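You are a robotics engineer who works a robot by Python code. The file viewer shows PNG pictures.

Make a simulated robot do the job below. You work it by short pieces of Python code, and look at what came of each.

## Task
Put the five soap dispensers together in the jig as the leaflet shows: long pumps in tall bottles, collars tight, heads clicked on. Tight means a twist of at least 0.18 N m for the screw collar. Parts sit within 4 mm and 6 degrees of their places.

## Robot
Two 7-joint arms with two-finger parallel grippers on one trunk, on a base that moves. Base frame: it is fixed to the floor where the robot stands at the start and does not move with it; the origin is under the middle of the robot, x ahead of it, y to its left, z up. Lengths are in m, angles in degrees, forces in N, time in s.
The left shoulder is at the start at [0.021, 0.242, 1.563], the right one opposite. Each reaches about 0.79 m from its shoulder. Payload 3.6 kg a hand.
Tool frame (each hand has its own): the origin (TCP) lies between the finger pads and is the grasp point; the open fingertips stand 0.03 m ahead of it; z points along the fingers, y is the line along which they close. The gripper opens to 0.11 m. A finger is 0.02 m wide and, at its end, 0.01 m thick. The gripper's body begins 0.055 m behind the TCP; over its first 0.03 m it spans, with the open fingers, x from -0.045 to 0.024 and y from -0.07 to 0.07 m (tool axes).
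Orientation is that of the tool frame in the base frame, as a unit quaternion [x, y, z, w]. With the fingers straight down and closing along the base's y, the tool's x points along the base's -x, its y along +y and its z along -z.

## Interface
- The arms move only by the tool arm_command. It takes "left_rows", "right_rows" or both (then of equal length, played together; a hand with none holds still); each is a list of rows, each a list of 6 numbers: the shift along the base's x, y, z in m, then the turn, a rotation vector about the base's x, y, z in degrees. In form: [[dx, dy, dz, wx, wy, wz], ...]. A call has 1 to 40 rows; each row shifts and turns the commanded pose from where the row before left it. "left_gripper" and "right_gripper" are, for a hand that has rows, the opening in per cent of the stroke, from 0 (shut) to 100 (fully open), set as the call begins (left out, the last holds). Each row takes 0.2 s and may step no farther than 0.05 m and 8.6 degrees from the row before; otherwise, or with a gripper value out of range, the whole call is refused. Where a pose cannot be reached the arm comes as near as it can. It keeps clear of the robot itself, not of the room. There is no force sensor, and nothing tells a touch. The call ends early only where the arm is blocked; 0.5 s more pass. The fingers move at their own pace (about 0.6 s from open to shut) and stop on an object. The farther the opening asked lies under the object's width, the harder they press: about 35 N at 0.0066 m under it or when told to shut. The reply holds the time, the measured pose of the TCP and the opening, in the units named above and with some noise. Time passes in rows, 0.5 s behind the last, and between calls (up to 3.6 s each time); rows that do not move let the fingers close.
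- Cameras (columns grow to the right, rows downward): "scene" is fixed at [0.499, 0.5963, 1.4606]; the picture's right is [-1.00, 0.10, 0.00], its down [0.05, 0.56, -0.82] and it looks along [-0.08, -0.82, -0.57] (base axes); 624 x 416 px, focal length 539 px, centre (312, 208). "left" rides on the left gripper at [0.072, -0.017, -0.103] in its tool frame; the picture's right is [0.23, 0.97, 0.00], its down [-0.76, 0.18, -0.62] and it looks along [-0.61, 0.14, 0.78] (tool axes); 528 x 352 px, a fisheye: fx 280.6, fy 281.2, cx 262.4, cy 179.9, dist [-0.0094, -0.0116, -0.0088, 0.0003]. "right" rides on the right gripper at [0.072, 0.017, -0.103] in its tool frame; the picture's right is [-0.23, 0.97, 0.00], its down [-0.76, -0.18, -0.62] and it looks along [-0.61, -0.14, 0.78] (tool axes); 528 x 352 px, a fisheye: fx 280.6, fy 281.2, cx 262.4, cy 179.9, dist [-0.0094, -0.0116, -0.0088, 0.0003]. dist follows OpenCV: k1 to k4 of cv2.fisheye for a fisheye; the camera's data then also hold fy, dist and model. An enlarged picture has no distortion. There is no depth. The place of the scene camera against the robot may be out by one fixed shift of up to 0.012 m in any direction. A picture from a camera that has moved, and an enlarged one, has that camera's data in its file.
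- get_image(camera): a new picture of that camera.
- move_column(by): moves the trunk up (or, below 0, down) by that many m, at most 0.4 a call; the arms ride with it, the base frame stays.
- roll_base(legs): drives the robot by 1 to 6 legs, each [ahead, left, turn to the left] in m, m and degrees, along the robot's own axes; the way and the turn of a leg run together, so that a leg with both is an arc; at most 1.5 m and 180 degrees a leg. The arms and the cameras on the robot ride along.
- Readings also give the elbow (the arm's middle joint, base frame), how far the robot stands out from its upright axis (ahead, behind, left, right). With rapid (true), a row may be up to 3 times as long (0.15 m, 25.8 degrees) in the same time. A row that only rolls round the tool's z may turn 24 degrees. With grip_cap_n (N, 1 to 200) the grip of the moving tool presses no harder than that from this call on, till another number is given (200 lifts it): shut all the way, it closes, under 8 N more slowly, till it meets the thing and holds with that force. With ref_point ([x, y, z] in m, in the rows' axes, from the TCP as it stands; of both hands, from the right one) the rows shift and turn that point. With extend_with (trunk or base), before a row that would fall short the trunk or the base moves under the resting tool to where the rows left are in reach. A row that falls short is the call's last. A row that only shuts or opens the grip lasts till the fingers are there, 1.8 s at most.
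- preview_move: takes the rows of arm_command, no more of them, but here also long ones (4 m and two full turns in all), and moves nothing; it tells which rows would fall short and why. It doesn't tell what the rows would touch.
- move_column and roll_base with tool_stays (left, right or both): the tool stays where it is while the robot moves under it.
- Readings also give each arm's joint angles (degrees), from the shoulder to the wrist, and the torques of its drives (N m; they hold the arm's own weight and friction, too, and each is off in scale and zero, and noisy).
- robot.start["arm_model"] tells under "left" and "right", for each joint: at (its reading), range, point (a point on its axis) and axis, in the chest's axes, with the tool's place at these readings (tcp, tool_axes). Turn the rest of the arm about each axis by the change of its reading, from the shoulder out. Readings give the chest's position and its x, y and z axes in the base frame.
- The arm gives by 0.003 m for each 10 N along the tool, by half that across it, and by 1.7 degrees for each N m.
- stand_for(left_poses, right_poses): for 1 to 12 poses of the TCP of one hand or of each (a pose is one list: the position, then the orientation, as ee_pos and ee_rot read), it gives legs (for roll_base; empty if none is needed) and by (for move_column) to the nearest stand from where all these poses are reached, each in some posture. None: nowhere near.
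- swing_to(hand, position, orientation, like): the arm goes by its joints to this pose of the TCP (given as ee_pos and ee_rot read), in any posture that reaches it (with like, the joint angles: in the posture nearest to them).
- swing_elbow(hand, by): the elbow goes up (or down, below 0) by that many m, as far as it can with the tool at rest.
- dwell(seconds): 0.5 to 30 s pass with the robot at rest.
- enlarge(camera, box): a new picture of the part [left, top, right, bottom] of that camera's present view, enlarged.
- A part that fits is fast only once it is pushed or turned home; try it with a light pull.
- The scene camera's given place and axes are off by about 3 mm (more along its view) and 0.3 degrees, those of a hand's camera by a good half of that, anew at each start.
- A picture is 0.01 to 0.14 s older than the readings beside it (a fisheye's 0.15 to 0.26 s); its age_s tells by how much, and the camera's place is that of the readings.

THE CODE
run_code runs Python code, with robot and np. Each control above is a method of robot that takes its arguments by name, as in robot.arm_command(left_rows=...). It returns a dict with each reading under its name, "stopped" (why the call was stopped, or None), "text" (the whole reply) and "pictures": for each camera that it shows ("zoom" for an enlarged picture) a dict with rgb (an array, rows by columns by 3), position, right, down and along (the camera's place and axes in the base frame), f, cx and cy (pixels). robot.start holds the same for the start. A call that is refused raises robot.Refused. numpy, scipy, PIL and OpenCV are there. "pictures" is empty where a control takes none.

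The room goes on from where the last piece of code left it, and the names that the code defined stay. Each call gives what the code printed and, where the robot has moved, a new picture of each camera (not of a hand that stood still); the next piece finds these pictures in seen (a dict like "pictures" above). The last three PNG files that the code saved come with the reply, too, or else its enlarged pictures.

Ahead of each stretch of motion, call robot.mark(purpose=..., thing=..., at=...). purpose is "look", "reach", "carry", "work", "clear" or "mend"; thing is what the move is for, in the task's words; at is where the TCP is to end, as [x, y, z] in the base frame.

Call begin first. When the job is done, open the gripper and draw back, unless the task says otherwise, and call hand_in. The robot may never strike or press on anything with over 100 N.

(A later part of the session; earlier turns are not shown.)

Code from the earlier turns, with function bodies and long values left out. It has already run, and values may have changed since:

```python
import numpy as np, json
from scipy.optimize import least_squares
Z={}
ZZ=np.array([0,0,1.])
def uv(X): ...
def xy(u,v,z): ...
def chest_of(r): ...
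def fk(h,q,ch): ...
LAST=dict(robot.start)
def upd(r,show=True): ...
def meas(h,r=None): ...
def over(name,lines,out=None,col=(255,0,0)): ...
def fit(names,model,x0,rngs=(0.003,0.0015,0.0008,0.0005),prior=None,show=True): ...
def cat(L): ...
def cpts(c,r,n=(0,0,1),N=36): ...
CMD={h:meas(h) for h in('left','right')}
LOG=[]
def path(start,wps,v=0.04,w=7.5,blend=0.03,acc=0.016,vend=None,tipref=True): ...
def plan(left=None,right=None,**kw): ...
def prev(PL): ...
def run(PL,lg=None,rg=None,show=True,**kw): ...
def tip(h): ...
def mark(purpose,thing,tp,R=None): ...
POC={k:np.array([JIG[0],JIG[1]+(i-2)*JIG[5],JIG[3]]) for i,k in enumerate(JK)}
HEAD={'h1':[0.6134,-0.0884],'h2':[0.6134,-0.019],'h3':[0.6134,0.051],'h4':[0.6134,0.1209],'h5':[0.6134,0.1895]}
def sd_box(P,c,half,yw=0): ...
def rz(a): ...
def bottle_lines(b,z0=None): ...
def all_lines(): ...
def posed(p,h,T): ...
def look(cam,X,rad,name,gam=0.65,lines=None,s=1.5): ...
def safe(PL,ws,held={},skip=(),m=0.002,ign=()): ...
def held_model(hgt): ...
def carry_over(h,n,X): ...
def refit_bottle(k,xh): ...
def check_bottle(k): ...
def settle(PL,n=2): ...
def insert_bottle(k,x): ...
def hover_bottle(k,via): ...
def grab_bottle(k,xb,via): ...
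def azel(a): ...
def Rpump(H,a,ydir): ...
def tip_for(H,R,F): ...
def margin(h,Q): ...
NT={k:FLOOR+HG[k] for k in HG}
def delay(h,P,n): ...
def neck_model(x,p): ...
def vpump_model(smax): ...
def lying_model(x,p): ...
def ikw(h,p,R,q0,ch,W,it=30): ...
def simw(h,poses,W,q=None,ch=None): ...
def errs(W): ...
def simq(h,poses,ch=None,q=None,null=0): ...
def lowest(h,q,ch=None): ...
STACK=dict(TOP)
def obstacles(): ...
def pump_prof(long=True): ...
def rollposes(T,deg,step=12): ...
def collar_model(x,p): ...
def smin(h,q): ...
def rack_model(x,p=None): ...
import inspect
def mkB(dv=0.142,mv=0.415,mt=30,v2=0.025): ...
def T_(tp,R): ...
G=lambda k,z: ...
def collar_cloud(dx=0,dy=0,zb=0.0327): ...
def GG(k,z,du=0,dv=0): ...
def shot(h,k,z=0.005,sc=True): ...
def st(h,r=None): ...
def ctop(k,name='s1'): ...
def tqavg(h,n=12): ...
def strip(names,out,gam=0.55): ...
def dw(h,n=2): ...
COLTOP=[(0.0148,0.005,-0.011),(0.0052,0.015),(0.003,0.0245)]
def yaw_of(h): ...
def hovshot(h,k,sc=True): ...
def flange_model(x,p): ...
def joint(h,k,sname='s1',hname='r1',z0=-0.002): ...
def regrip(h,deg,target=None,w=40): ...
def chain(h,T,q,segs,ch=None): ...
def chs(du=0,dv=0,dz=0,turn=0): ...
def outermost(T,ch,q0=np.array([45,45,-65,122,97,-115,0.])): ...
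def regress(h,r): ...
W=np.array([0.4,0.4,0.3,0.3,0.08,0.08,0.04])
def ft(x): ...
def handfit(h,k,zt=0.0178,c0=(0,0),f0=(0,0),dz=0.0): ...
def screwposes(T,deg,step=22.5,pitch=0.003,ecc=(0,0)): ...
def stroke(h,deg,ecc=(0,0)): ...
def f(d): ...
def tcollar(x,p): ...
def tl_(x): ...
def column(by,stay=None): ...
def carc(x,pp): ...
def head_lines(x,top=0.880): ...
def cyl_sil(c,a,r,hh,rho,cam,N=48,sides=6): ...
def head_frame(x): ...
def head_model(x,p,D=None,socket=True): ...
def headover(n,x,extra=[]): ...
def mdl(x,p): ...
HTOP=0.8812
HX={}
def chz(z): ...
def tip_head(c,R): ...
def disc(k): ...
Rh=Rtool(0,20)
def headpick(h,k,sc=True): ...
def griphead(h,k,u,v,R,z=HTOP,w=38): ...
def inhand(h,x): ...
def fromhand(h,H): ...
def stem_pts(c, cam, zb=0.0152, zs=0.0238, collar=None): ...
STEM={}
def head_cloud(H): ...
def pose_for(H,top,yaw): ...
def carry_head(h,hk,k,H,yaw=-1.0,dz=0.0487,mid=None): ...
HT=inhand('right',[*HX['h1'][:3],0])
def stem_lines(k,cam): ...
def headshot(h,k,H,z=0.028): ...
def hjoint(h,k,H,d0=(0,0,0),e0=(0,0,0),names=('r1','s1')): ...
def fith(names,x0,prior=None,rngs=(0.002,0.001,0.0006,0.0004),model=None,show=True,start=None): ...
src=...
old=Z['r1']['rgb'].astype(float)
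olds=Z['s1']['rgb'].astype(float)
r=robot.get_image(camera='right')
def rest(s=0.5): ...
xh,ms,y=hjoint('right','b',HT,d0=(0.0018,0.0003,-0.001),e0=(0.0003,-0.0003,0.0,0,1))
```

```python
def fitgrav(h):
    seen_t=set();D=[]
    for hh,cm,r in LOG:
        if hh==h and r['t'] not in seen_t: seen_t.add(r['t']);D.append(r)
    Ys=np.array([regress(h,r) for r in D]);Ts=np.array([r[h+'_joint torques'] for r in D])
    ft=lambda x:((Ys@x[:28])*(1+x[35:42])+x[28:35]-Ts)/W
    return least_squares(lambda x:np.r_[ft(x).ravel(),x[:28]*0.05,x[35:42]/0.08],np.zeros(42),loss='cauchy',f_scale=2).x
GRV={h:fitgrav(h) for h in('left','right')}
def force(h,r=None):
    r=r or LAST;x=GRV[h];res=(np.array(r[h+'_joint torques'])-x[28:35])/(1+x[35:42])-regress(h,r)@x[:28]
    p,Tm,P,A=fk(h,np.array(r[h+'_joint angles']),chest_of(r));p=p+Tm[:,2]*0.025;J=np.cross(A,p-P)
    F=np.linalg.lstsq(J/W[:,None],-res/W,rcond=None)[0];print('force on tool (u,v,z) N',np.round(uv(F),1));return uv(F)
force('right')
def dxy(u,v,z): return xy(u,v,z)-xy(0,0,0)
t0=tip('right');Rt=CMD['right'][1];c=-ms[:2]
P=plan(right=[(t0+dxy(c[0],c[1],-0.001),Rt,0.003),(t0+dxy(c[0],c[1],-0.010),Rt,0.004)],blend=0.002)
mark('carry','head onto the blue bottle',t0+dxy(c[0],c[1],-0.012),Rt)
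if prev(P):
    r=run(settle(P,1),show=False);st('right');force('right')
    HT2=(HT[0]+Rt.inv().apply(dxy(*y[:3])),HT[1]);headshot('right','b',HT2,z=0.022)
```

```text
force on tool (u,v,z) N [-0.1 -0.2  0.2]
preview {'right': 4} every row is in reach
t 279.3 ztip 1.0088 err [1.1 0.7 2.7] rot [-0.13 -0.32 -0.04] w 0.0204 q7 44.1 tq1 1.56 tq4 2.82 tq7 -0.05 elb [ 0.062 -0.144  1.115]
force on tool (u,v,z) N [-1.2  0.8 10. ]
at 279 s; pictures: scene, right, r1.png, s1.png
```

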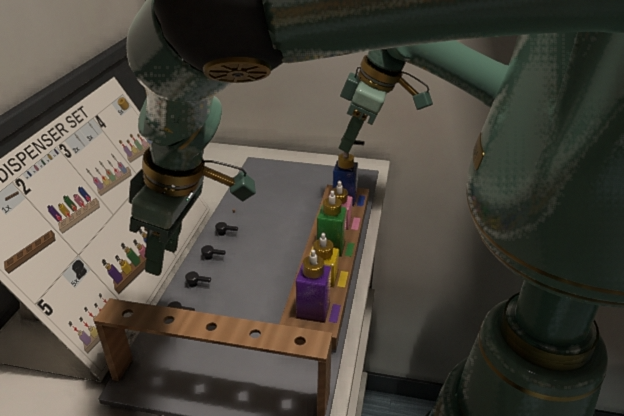

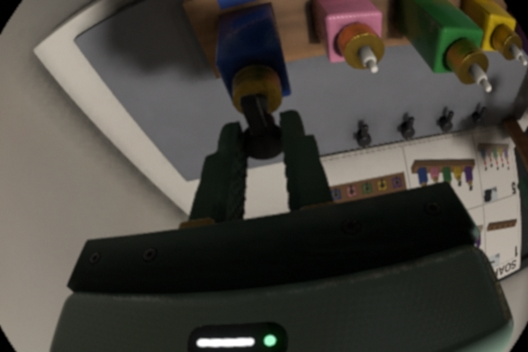

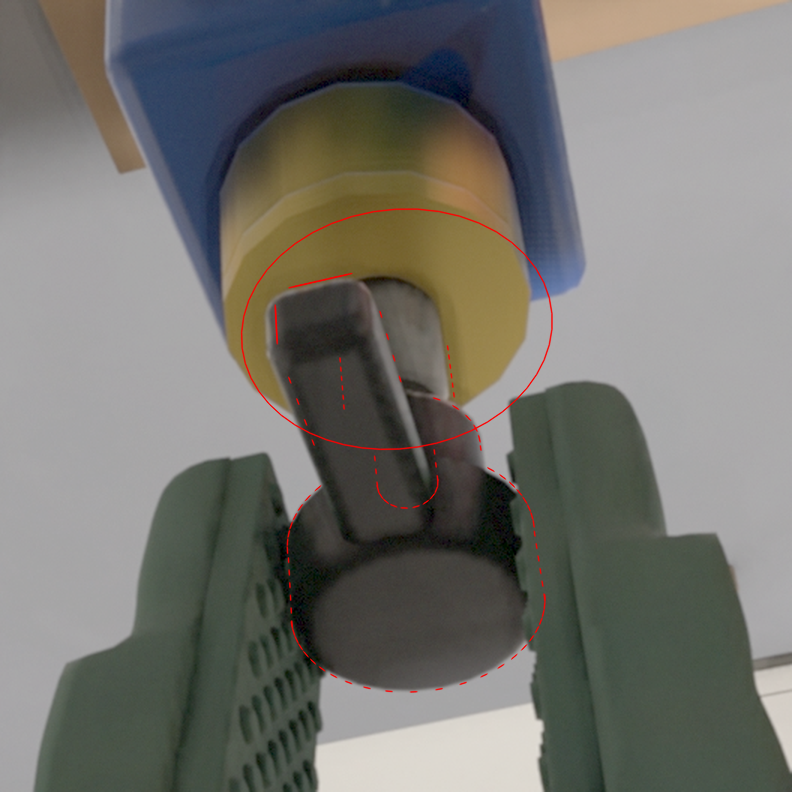

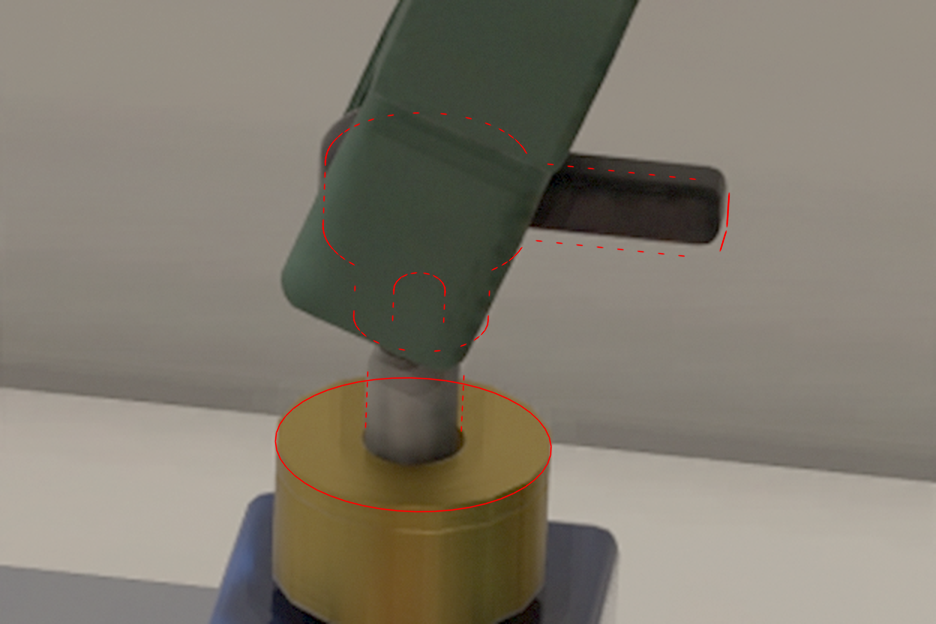

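```python
def headz(h,k,H,guess):
    look('scene',GG(k,0.022,-0.006),0.032,'s1',gam=0.55);x0=fromhand(h,H);best=None
    pt,Rt=CMD[h]
    def m(y,p):
        X,T=head_model([y[0],STEM[k][1],y[1],x0[3],y[2]],p)
        if head_model.hide:
            W=p['position']-X;W=W/np.linalg.norm(W,axis=1)[:,None];t=np.linspace(0,0.06,61);Q=Rt.inv().apply((X[:,None]+t[None,:,None]*W[:,None]-pt-ZZ*0.002).reshape(-1,3)).reshape(len(X),-1,3)
            X=X.copy();X[((np.abs(Q[...,0])<0.013)&(np.abs(Q[...,1])>0.0098)&(np.abs(Q[...,1])<0.025)&(Q[...,2]<0.034)).any(1)]+=[0,0,50.]
        return X,T
    y=fith(['s1'],[STEM[k][0],NT[k]+guess,0],prior=[0.002,0.005,2],model=m,rngs=(0.003,0.002,0.001,0.0005),show=False)
    X,T=m(y,Z['s1']);mm=X[:,2]<10;over('s1',[np.array([a-b*0.0003,a+b*0.0003]) for a,b in zip(X[mm],T[mm])]+stem_lines(k,Z['s1']['position'])[-1:])
    xc=fit(['s1'],lambda x,p:cat([(lambda X,T:(X[(X-xy(x[0],STEM[k][1],x[1]))@dxy(0,1,0)>0],T[(X-xy(x[0],STEM[k][1],x[1]))@dxy(0,1,0)>0]))(*cpts(xy(x[0],STEM[k][1],x[1]),0.0147,N=48))]),[STEM[k][0],NT[k]+0.005],rngs=(0.001,0.0005),show=False) if False else None
    print('head du %.2f top above neck %.2f mm pitch %.1f'%((y[0]-STEM[k][0])*1000,(y[1]-NT[k])*1000,y[2]));return y
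headz('right','b',HT,0.040)
mark('work','press the head on the blue bottle home',tip('right')-ZZ*0.004,Rt)
T=CMD['right'];P={'right':[(T[0]-ZZ*z,T[1]) for z in(0.002,0.004,0.004)]}
r=run(P,show=False);st('right');force('right');headz('right','b',HT,0.038)
look('right',GG('b',0.022,-0.006),0.032,'r1',gam=0.5,lines=[])
```

```text
head du 0.18 top above neck 40.48 mm pitch 0.1
t 280.0 ztip 1.0051 err [-0.1 -1.2  3. ] rot [-0.13 -0.32 -0.04] w 0.0204 q7 43.7 tq1 1.78 tq4 3.27 tq7 -0.04 elb [ 0.058 -0.146  1.121]
force on tool (u,v,z) N [-0.3  0.4  8.4]
head du 0.02 top above neck 36.47 mm pitch 0.1
at 280 s; pictures: scene, right, s1.png, r1.png
```

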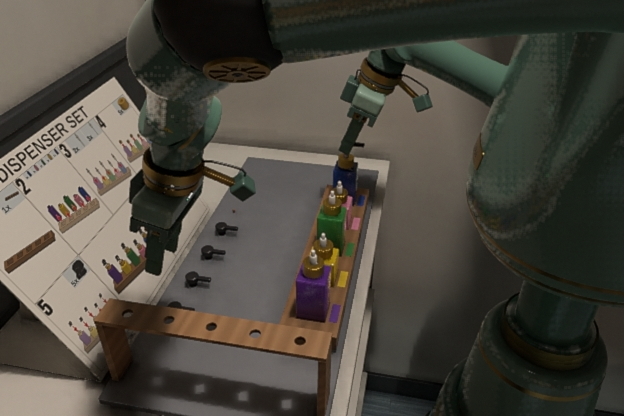

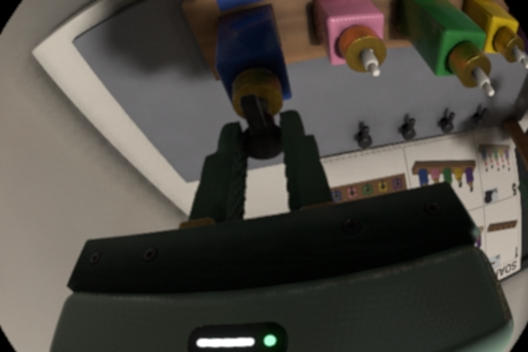

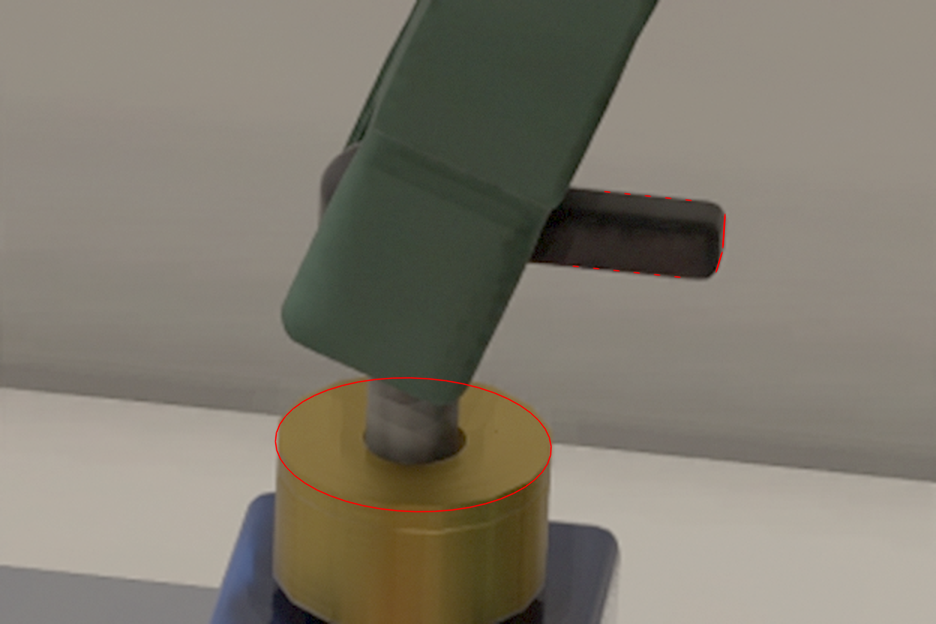

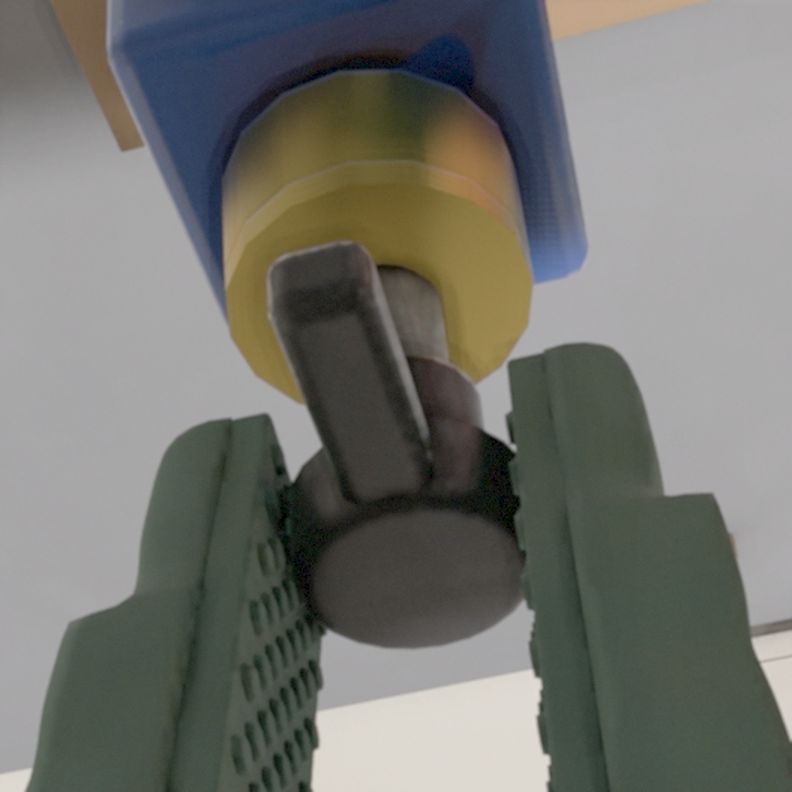

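```python
T=CMD['right'];P={'right':[(T[0]-ZZ*z,T[1]) for z in(0.0015,0.003,0.003)]}
r=run(P,show=False);st('right');force('right');headz('right','b',HT,0.036)
```

```text
t 280.7 ztip 1.0049 err [-1.2  1.9  5.8] rot [-0.21 -0.69  0.04] w 0.0204 q7 43.6 tq1 -0.92 tq4 0.9 tq7 -0.03 elb [ 0.057 -0.144  1.119]
force on tool (u,v,z) N [ 1.4 -1.3 14.6]
head du -0.32 top above neck 35.75 mm pitch -0.1
at 281 s; pictures: scene, s1.png
```

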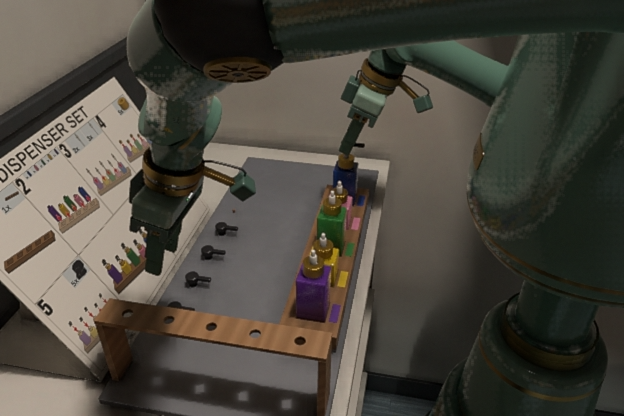

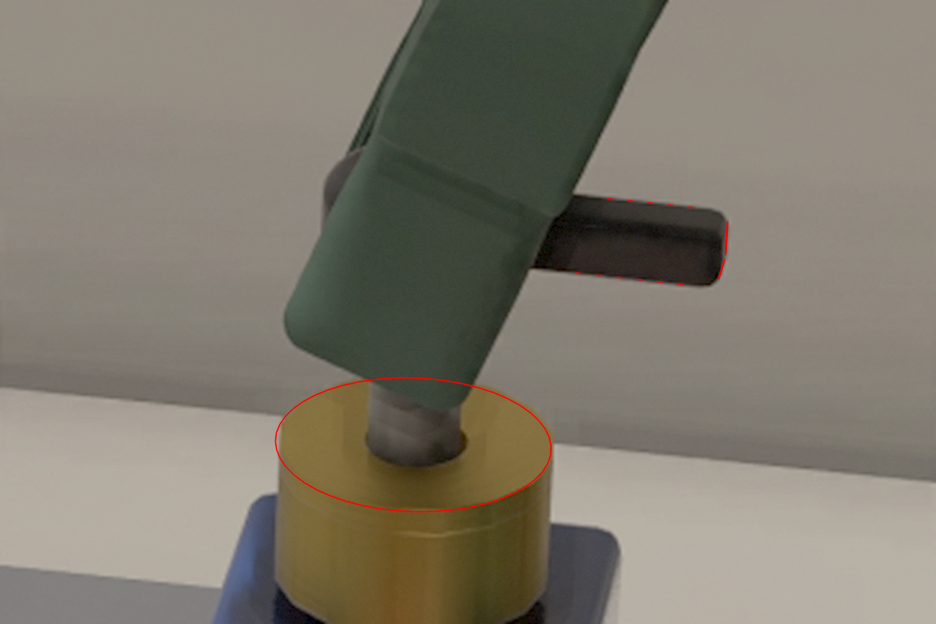

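```python
T=CMD['right'];P={'right':[(T[0]-ZZ*z,T[1]) for z in(0.002,0.002)]}
r=run(P,show=False);st('right');force('right');y1=headz('right','b',HT,0.036)
Z['a']=Z['s1'];over('a',[],'a1')
if y1[1]-NT['b']>0.0352:
    mark('work','light pull on the head of the blue bottle',tip('right')+ZZ*0.011,Rt)
    T=CMD['right'];P={'right':[(T[0]+ZZ*z,T[1]) for z in(0.005,0.009,0.011,0.011)]}
    r=run(P,show=False);st('right');force('right');headz('right','b',HT,0.039)
```

```text
t 281.2 ztip 1.0048 err [-1.   1.7  7.6] rot [-0.28 -0.81 -0.09] w 0.0204 q7 43.4 tq1 -1.97 tq4 -0.74 tq7 -0.03 elb [ 0.058 -0.149  1.119]
force on tool (u,v,z) N [ 0.1 -0.6 19.3]
head du -0.10 top above neck 35.73 mm pitch -0.2
t 282.1 ztip 1.0063 err [ 1.8  1.4 -1.7] rot [-0.18 -0.09  0.06] w 0.0204 q7 44.1 tq1 5.07 tq4 6.49 tq7 0.05 elb [ 0.06  -0.142  1.119]
force on tool (u,v,z) N [ 0.2 -0.1 -0.8]
head du 0.26 top above neck 38.83 mm pitch 0.2
at 282 s; pictures: scene, a1.png, s1.png
```

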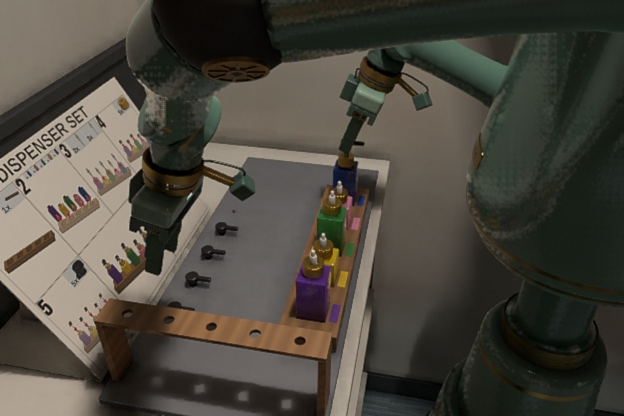

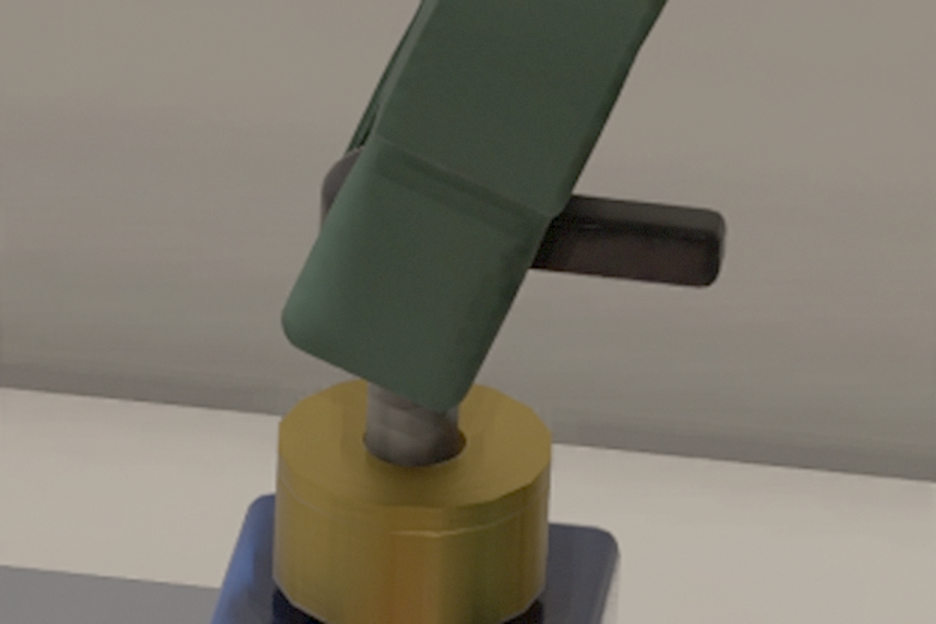

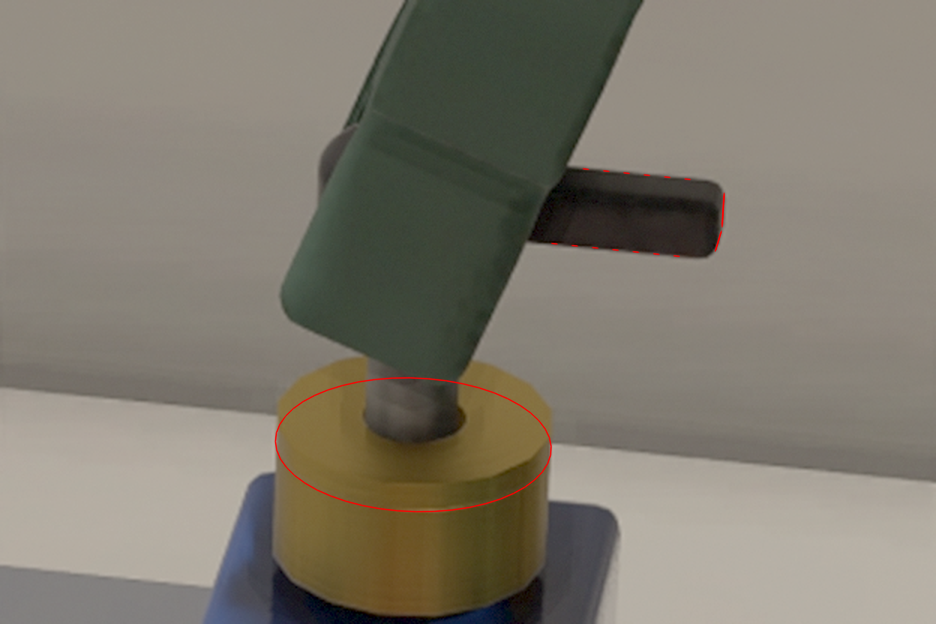

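```python
HEADTOP=list(COLTOP)+[(0.011,0.036,0.016)]
T=CMD['right'];mark('work','light pull on the head of the blue bottle',tip('right')-ZZ*0.004,Rt)
r=run({'right':[(T[0]-ZZ*z,T[1]) for z in(0.0025,0.0042)]},show=False);st('right');force('right')
STACK['b']=list(HEADTOP)
_obs1=globals().get('_obs1') or obstacles
SP=[]
def obstacles():
    O=_obs1()
    for k in SP: O['S'+k]=lambda P,k=k:sd_box(P,(POC[k][0]-0.02,POC[k][1],NT[k]+0.032),(0.012,0.0036,0.0036))
    return O
SP.append('b')
def leave_and_reach(h,k,name,nk,nname,R,w=38,up=0.036):
    t0=tip(h);R0_=CMD[h][1];back=-R0_.apply([0,0,1])*0.0
    P1={h:delay(h,path(CMD[h],[(t0+ZZ*up,R0_,0.03)],vend=0.02),1)}
    if not safe(P1,{h:w},ign=('fing-T'+k,)): return False
    mark('clear','head on the %s bottle'%name,t0+ZZ*up,R0_);run(P1,show=False,**{h[0]+'g':w});st(h)
    if nk is None: return True
    hov=tip_head(disc(nk),R)+ZZ*0.03;a=uv(tip(h));b=uv(hov)
    P2=settle(plan(**{h:[(xy(a[0]+0.075,a[1]*0.65+b[1]*0.35,max(a[2],1.02)),R),(xy(b[0]-0.012,b[1],b[2]+0.04),R),(hov,R,0.025)]}),2)
    S=simq(h,P2[h]);print('elbow v',min(s[3][1] for s in S),np.round(S[-1][0]))
    if not safe(P2,{h:w}): return False
    mark('reach','head for the %s bottle'%nname,hov,R);run(P2);return True
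if leave_and_reach('right','b','blue','h2','pink',Rh):
    x=headpick('right','h2')
    look('scene',GG('b',0.018,-0.006),0.035,'s2',gam=0.55);xb=fith(['s2'],[*STEM['b'][:2],NT['b']+0.0358,-1,0],prior=[0.002,0.0001,0.002,4,4]);headover('s2',xb);print((xb[2]-NT['b'])*1000)
```

```text
t 282.8 ztip 1.0059 err [1.5 0.4 2.1] rot [-0.27 -0.11 -0.07] w 0.0204 q7 43.8 tq1 4.02 tq4 4.69 tq7 -0.04 elb [ 0.057 -0.146  1.119]
force on tool (u,v,z) N [-2.2  0.4  4.9]
preview {'right': 4} every row is in reach
clear right {'fing-Tb': (np.float64(6.8), 0), 'fing-Sb': (np.float64(14.3), 1)}
t 284.4 ztip 1.0391 err [ 0.2 -0.2 -0.7] rot [-0.27 -0.11 -0.07] w 0.038 q7 47.1 tq1 5.18 tq4 5.7 tq7 0.0 elb [ 0.072 -0.128  1.117]
elbow v -0.12402301039131056 [ 30.   1. -24.  57.  27. -76.  43.]
preview {'right': 12} every row is in reach
clear right {}
right t 286.8 tip [ 0.6161 -0.0161  0.8982] err mm [ 0.2  1.7 -0.8] deg [-0.1  -0.16  0.03] w 0.038 
    q [29.4, -0.3, -21.6, 56.8, 24.3, -76.1, 41.5] tq [13.0, -0.94, 1.05, 6.57, -0.07, 0.23, -0.03] elbow [ 0.274 -0.099  1.168] chest z 1.4283
fit ['r1'] [ 0.6155 -0.0185  0.8793  0.344 ] n 92 inl 0.91 med 0.07mm
fit ['r1'] [ 0.6142 -0.0183  0.8812  0.0029] n 92 inl 0.99 med 0.07mm
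fit ['s2'] [ 0.4049 -0.1282  1.0156 -0.3686 -0.1641] n 101 inl 0.99 med 0.07mm
36.103846839953604
at 287 s; pictures: scene, right, r1.png, s1.png, s2.png
```

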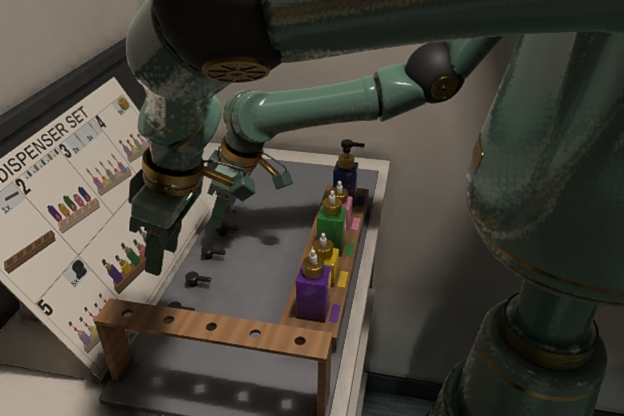

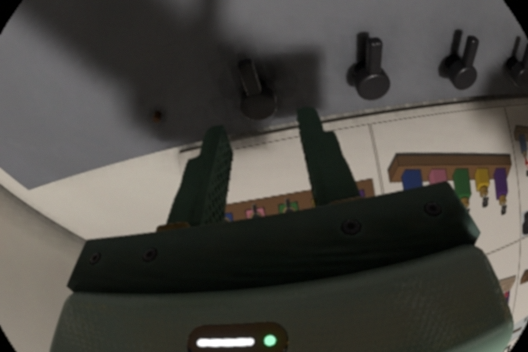

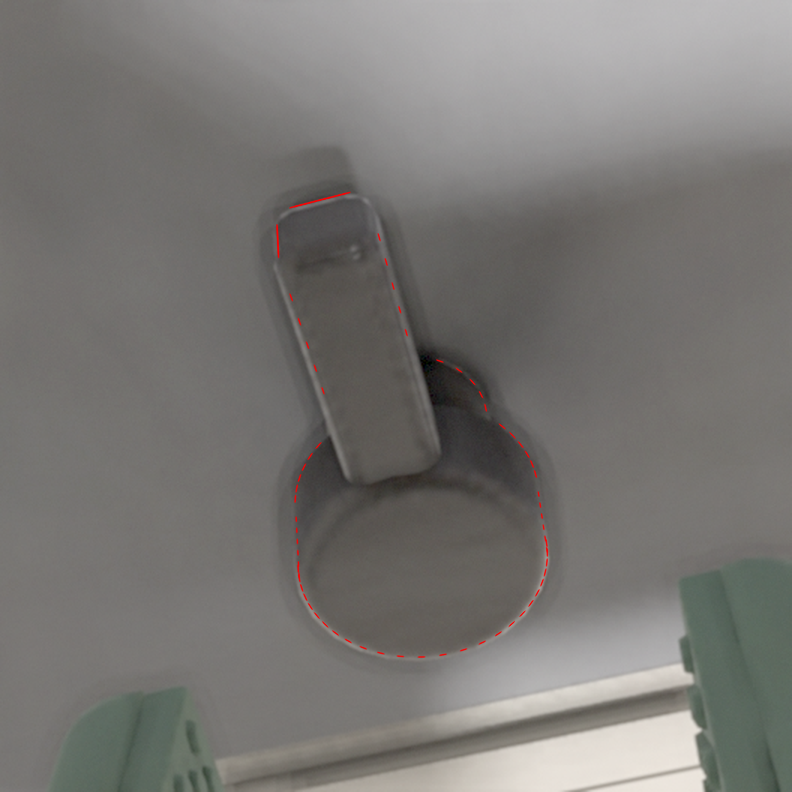

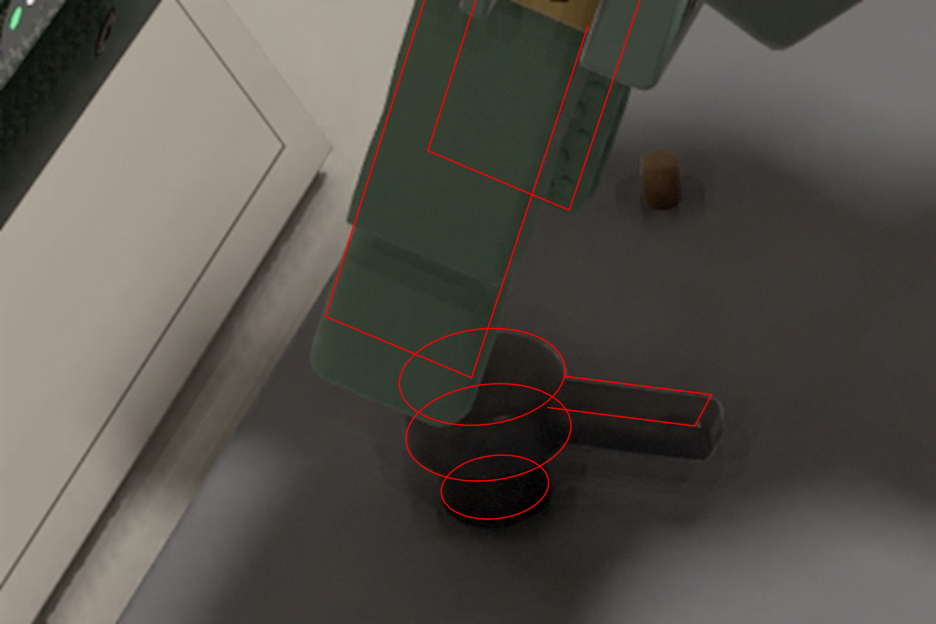

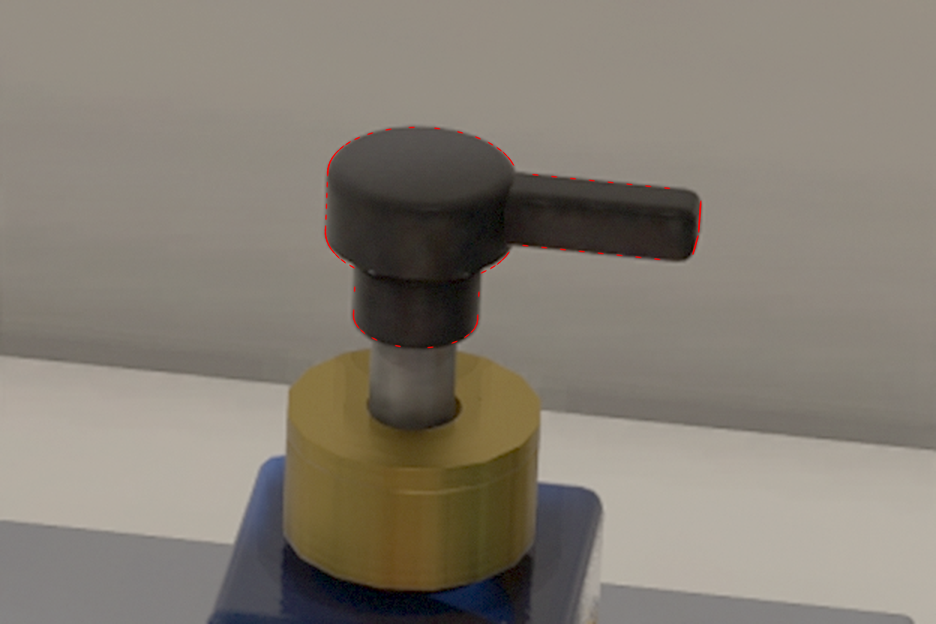

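```python
def do_pick_carry(h,hk,k,name,u,v,R,z=HTOP,yaw=-1.3,corr_=(0,0,0),mid=None):
    mark('reach','head for the %s bottle'%name,tip_head(disc(hk),R),R)
    if not griphead(h,hk,u,v,R,z): print('grip failed');return None
    H=inhand(h,[*HX[hk][:3],0]);H=(H[0]+R.inv().apply(dxy(*corr_)),H[1]);HEAD.pop(hk)
    P,th,Rt=carry_head(h,hk,k,H,yaw=yaw,mid=mid);P=settle(P,1)
    S=simq(h,P[h]);print('elbow v',min(s[3][1] for s in S),np.round(S[-1][0]))
    if not safe(P,{h:21},{h:head_cloud(H)},ign=('held-mat','fing-mat')): return H
    mark('carry','head onto the %s bottle'%name,th,Rt);run(P);rest();print(headshot(h,k,H));return H
HT=do_pick_carry('right','h2','p','pink',0.6142,-0.0183,Rh,corr_=(0.0015,0,0))
```

```text
preview {'right': 3} every row is in reach
clear right {'fing-mat': (np.float64(3.6), 2)}
right t 288.0 tip [ 0.6172 -0.018   0.868 ] err mm [ 0.2  0.4 -1. ] deg [-0.1  -0.18  0.01] w 0.038 
    q [31.9, -0.9, -23.5, 46.4, 22.1, -66.4, 39.1] tq [13.82, -2.03, 0.69, 5.91, -0.12, 0.2, -0.04] elbow [ 0.282 -0.097  1.173] chest z 1.4283
t 288.5 ztip 0.8687 err [-0.4  0.1 -0.3] rot [-0.1  -0.18  0.01] w 0.02 q7 39.1 tq1 13.84 tq4 5.94 tq7 -0.01 elb [ 0.278 -0.097  1.172]
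elbow v -0.11614695807540683 [ -11.    2.  -13.  123.   31. -112.   50.]
preview {'right': 12} every row is in reach
clear right {'fing-mat': (np.float64(7.1), 0), 'held-mat': (np.float64(3.3), 0), 'held-Tp': (np.float64(5.8), 9), 'fing-Tp': (np.float64(12.1), 9)}
right t 291.1 tip [ 0.4077 -0.0534  0.9873] err mm [ 0.4  0.9 -0.7] deg [0.05 0.05 0.29] w 0.0198 
    q [-10.4, 3.5, -14.6, 123.2, 31.9, -112.4, 51.9] tq [4.96, -0.05, 0.29, 6.17, 0.02, 0.22, -0.05] elbow [ 0.062 -0.122  1.117] chest z 1.4287
[ 0.405  -0.0538  1.0002 -1.3     0.     -0.    ]
at 292 s; pictures: scene, right, r1.png, s1.png
```

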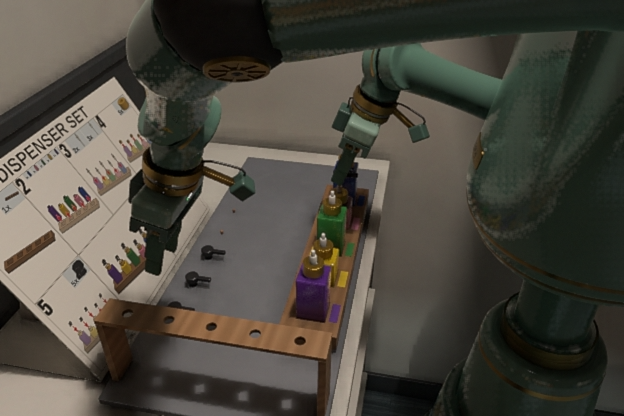

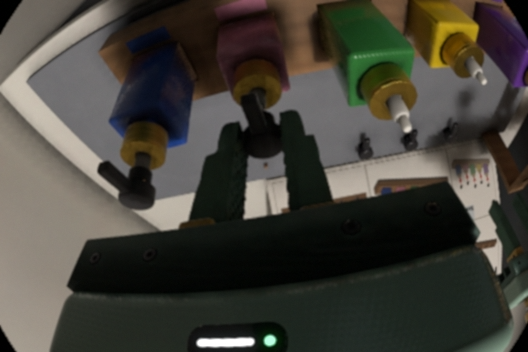

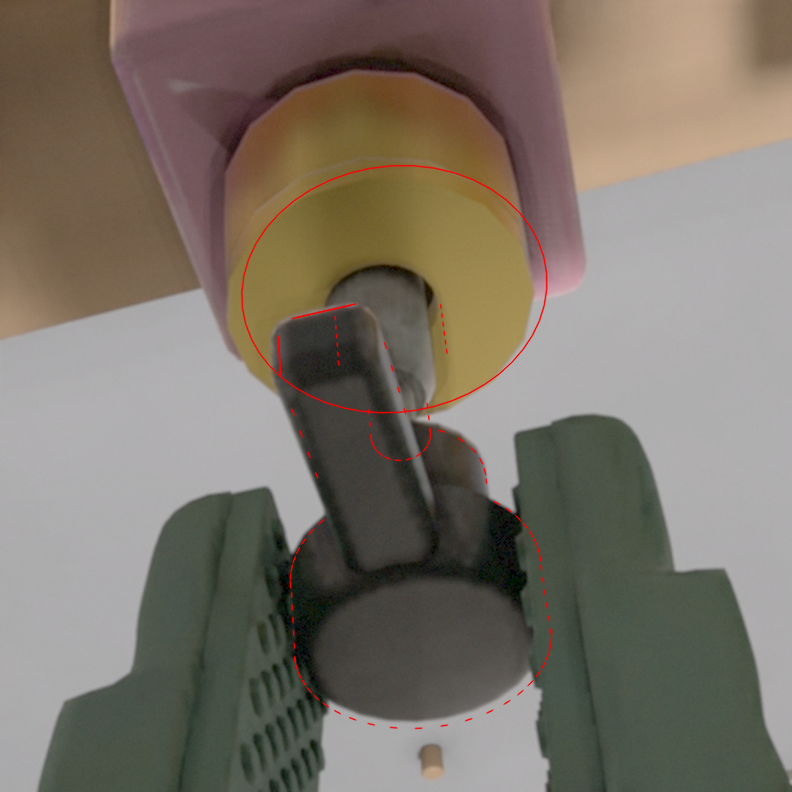

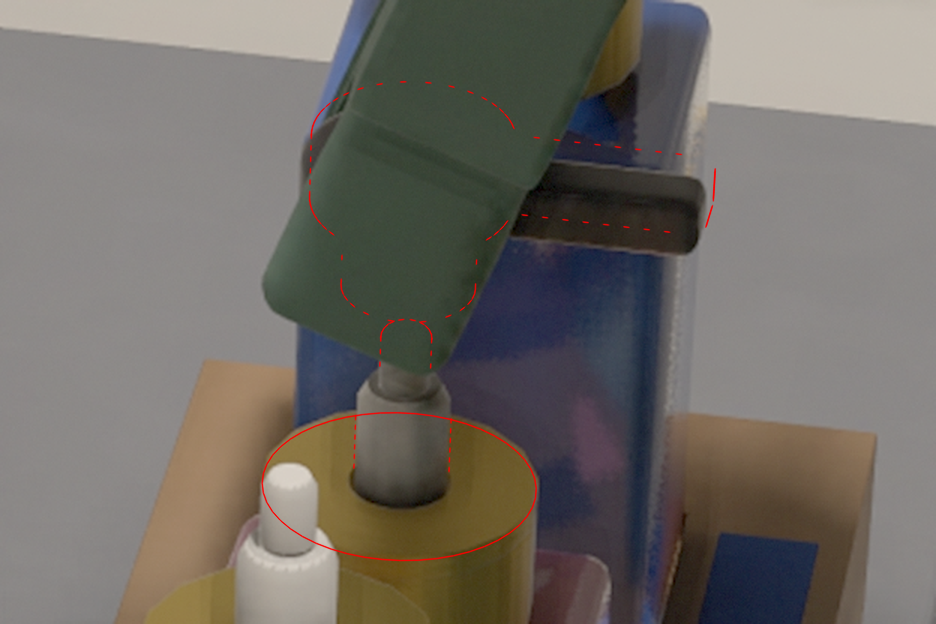

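```python
xh,ms,y=hjoint('right','p',HT,d0=(0.0008,0.0012,-0.0015),e0=(0.0,-0.0003,-0.0005,0,1))
```

```text
fit ['r1', 's1'] [ 0.0006 -0.0002 -0.0011  0.8955  1.1034  0.0003  0.0007 -0.0016  0.0001 -0.0006] n 199 inl 0.97 med 0.08mm
in-hand change mm [ 0.63 -0.16 -1.09] tool offset [ 0.28  0.69 -1.59] yaw -0.4 pitch 1.1 stem off [ 0.07 -0.59] mouth-stem mm [ 0.47  1.14 26.63]
at 292 s; pictures: r1.png, s1.png
```

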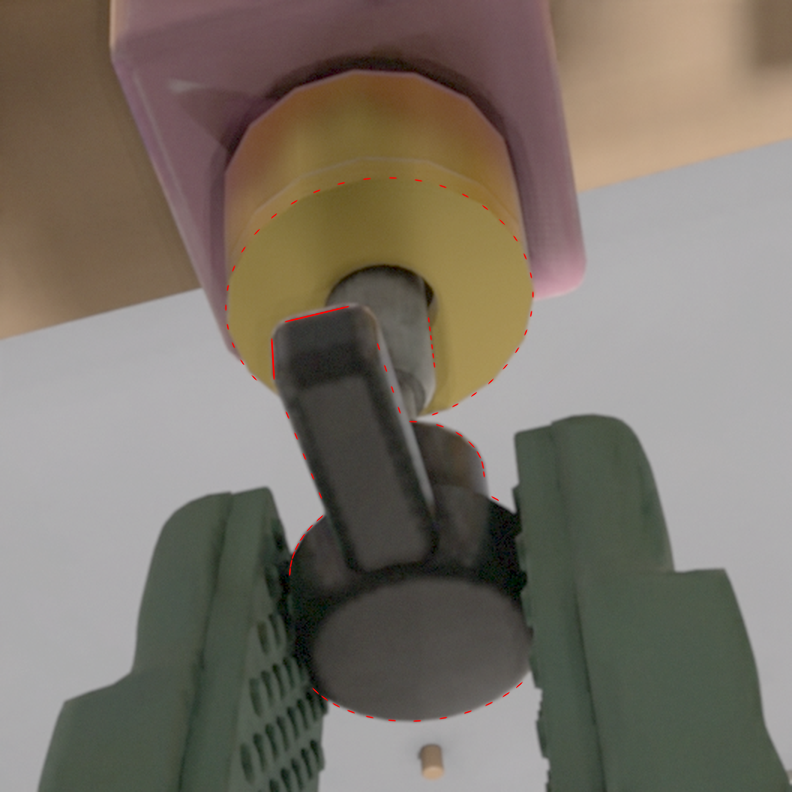

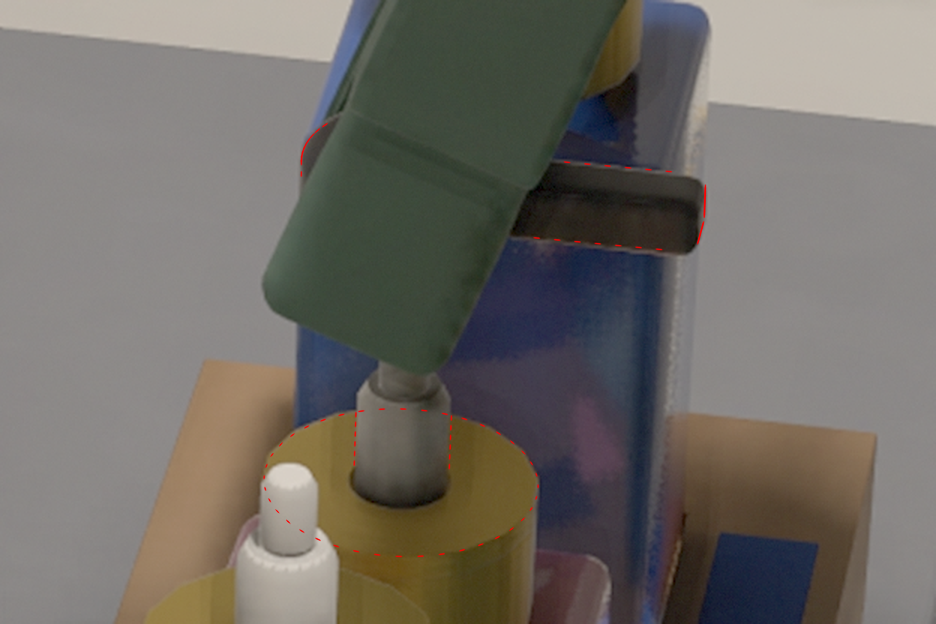

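```python
def press_head(h,k,name,H,ms,du=-0.00018):
    t0=tip(h);Rt=CMD[h][1];c=-ms[:2]+[du,0];d1=ms[2]-0.0185
    P=plan(**{h:[(t0+dxy(c[0],c[1],-0.0005),Rt,0.003),(t0+dxy(c[0],c[1],-d1),Rt,0.004)]},blend=0.002)
    mark('carry','head onto the %s bottle'%name,t0+dxy(c[0],c[1],-d1),Rt)
    if not prev(P): return False
    r=run(P,show=False);st(h);F=force(h);y=headz(h,k,H,0.0405)
    if y[1]-NT[k]>0.042 or abs(y[2])>3.5: print('not entered');return False
    T=CMD[h];mark('work','press the head on the %s bottle home'%name,tip(h)-ZZ*0.009,Rt)
    r=run({h:[(T[0]-ZZ*z,T[1]) for z in(0.003,0.006,0.008,0.009,0.009)]},show=False);st(h);F=force(h);y=headz(h,k,H,0.036);Z['a']=Z['s1'];over('a',[],'a1')
    if y[1]-NT[k]>0.0365 or F[2]<13: print('not home?');return False
    return pull_head(h,k,name,H)
def pull_head(h,k,name,H):
    T=CMD[h];Rt=T[1];e=uv(meas(h)[0]-T[0])[2];up=float(np.clip(e,0.005,0.009))+0.004
    mark('work','light pull on the head of the %s bottle'%name,tip(h)+ZZ*up,Rt)
    r=run({h:[(T[0]+ZZ*up*f,T[1]) for f in(0.45,0.8,1,1)]},show=False);st(h);force(h);y=headz(h,k,H,0.039);return True
print(press_head('right','p','pink',HT,ms))
```

```text
preview {'right': 3} every row is in reach
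t 292.5 ztip 0.9842 err [1.3 1.5 4.4] rot [ 0.12 -0.17  0.07] w 0.0198 q7 51.6 tq1 2.68 tq4 4.01 tq7 0.0 elb [ 0.062 -0.127  1.118]
force on tool (u,v,z) N [ 0.6 -0.2  6.2]
head du 0.03 top above neck 41.73 mm pitch 0.0
t 293.7 ztip 0.9772 err [1.5 1.5 6.3] rot [ 0.06 -0.65  0.16] w 0.0198 q7 51.2 tq1 -1.5 tq4 0.17 tq7 -0.03 elb [ 0.058 -0.133  1.118]
force on tool (u,v,z) N [ 1.9  0.9 16.2]
head du -0.10 top above neck 36.62 mm pitch -0.1
not home?
False
at 294 s; pictures: scene, right, s1.png, a1.png
```

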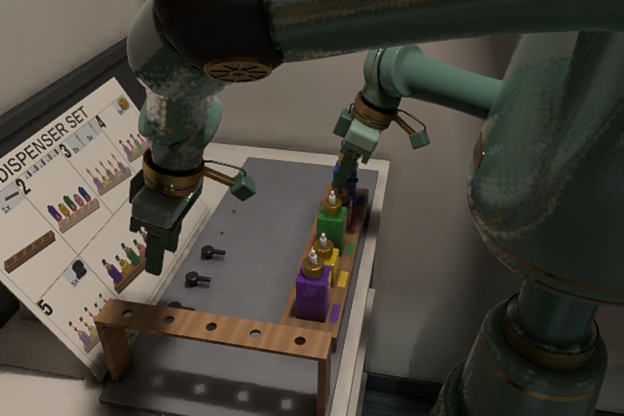

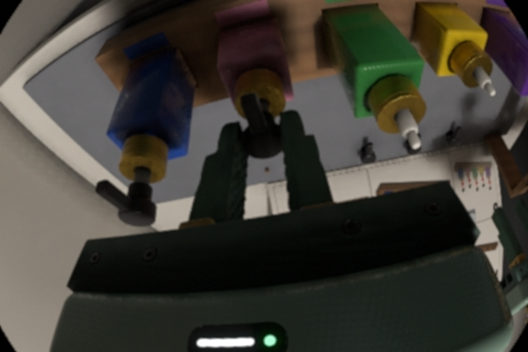

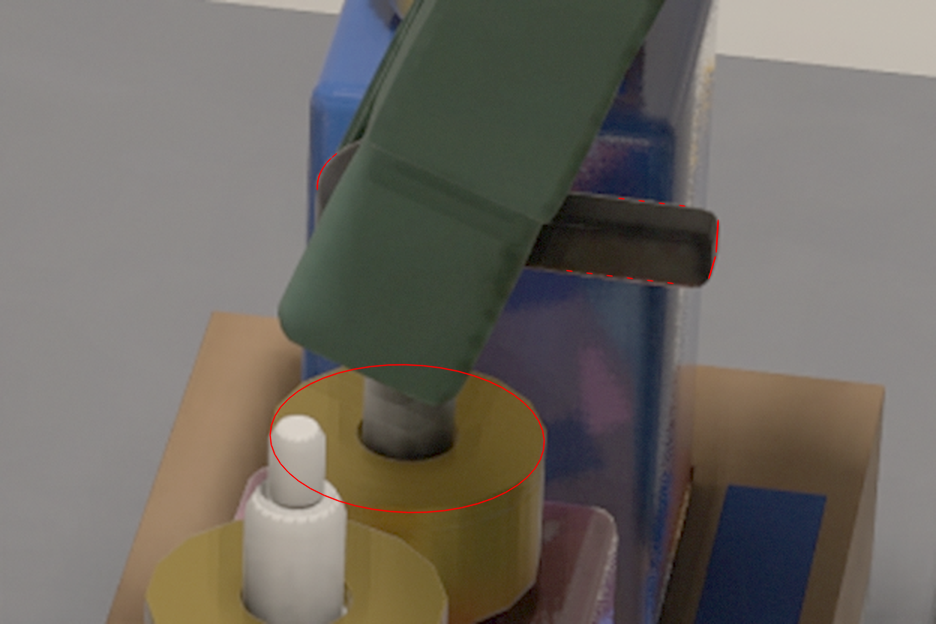

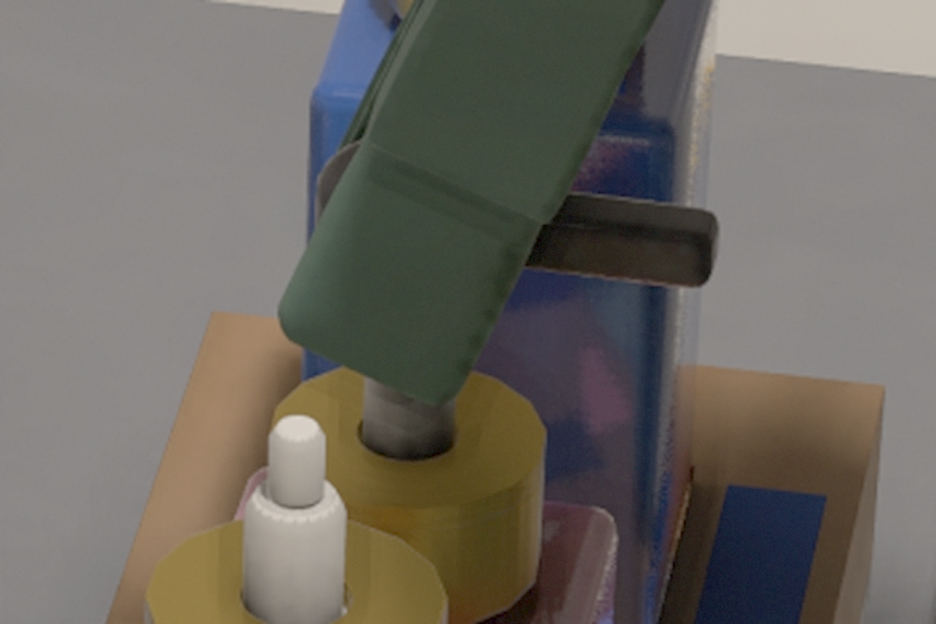

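```python
T=CMD['right'];r=run({'right':[(T[0]-ZZ*z,T[1]) for z in(0.002,0.002)]},show=False);st('right');F=force('right');y1=headz('right','p',HT,0.036);Z['a']=Z['s1'];over('a',[],'a1')
if abs(y1[1]-NT['p']-0.0366)<0.0004: pull_head('right','p','pink',HT)
```

```text
t 294.2 ztip 0.9772 err [1.5 1.6 8.2] rot [ 0.22 -0.86  0.07] w 0.0198 q7 51.2 tq1 -2.7 tq4 -1.82 tq7 -0.05 elb [ 0.06  -0.132  1.116]
force on tool (u,v,z) N [ 1.4  0.7 21.4]
head du -0.12 top above neck 36.27 mm pitch 0.5
t 295.0 ztip 0.9806 err [-0.6  0.  -0.4] rot [ 0.11 -0.05  0.07] w 0.0198 q7 51.3 tq1 4.7 tq4 6.58 tq7 0.0 elb [ 0.059 -0.126  1.115]
force on tool (u,v,z) N [ 0.1  0.1 -0.4]
head du -0.87 top above neck 40.20 mm pitch -0.0
at 295 s; pictures: scene, a1.png, s1.png
```

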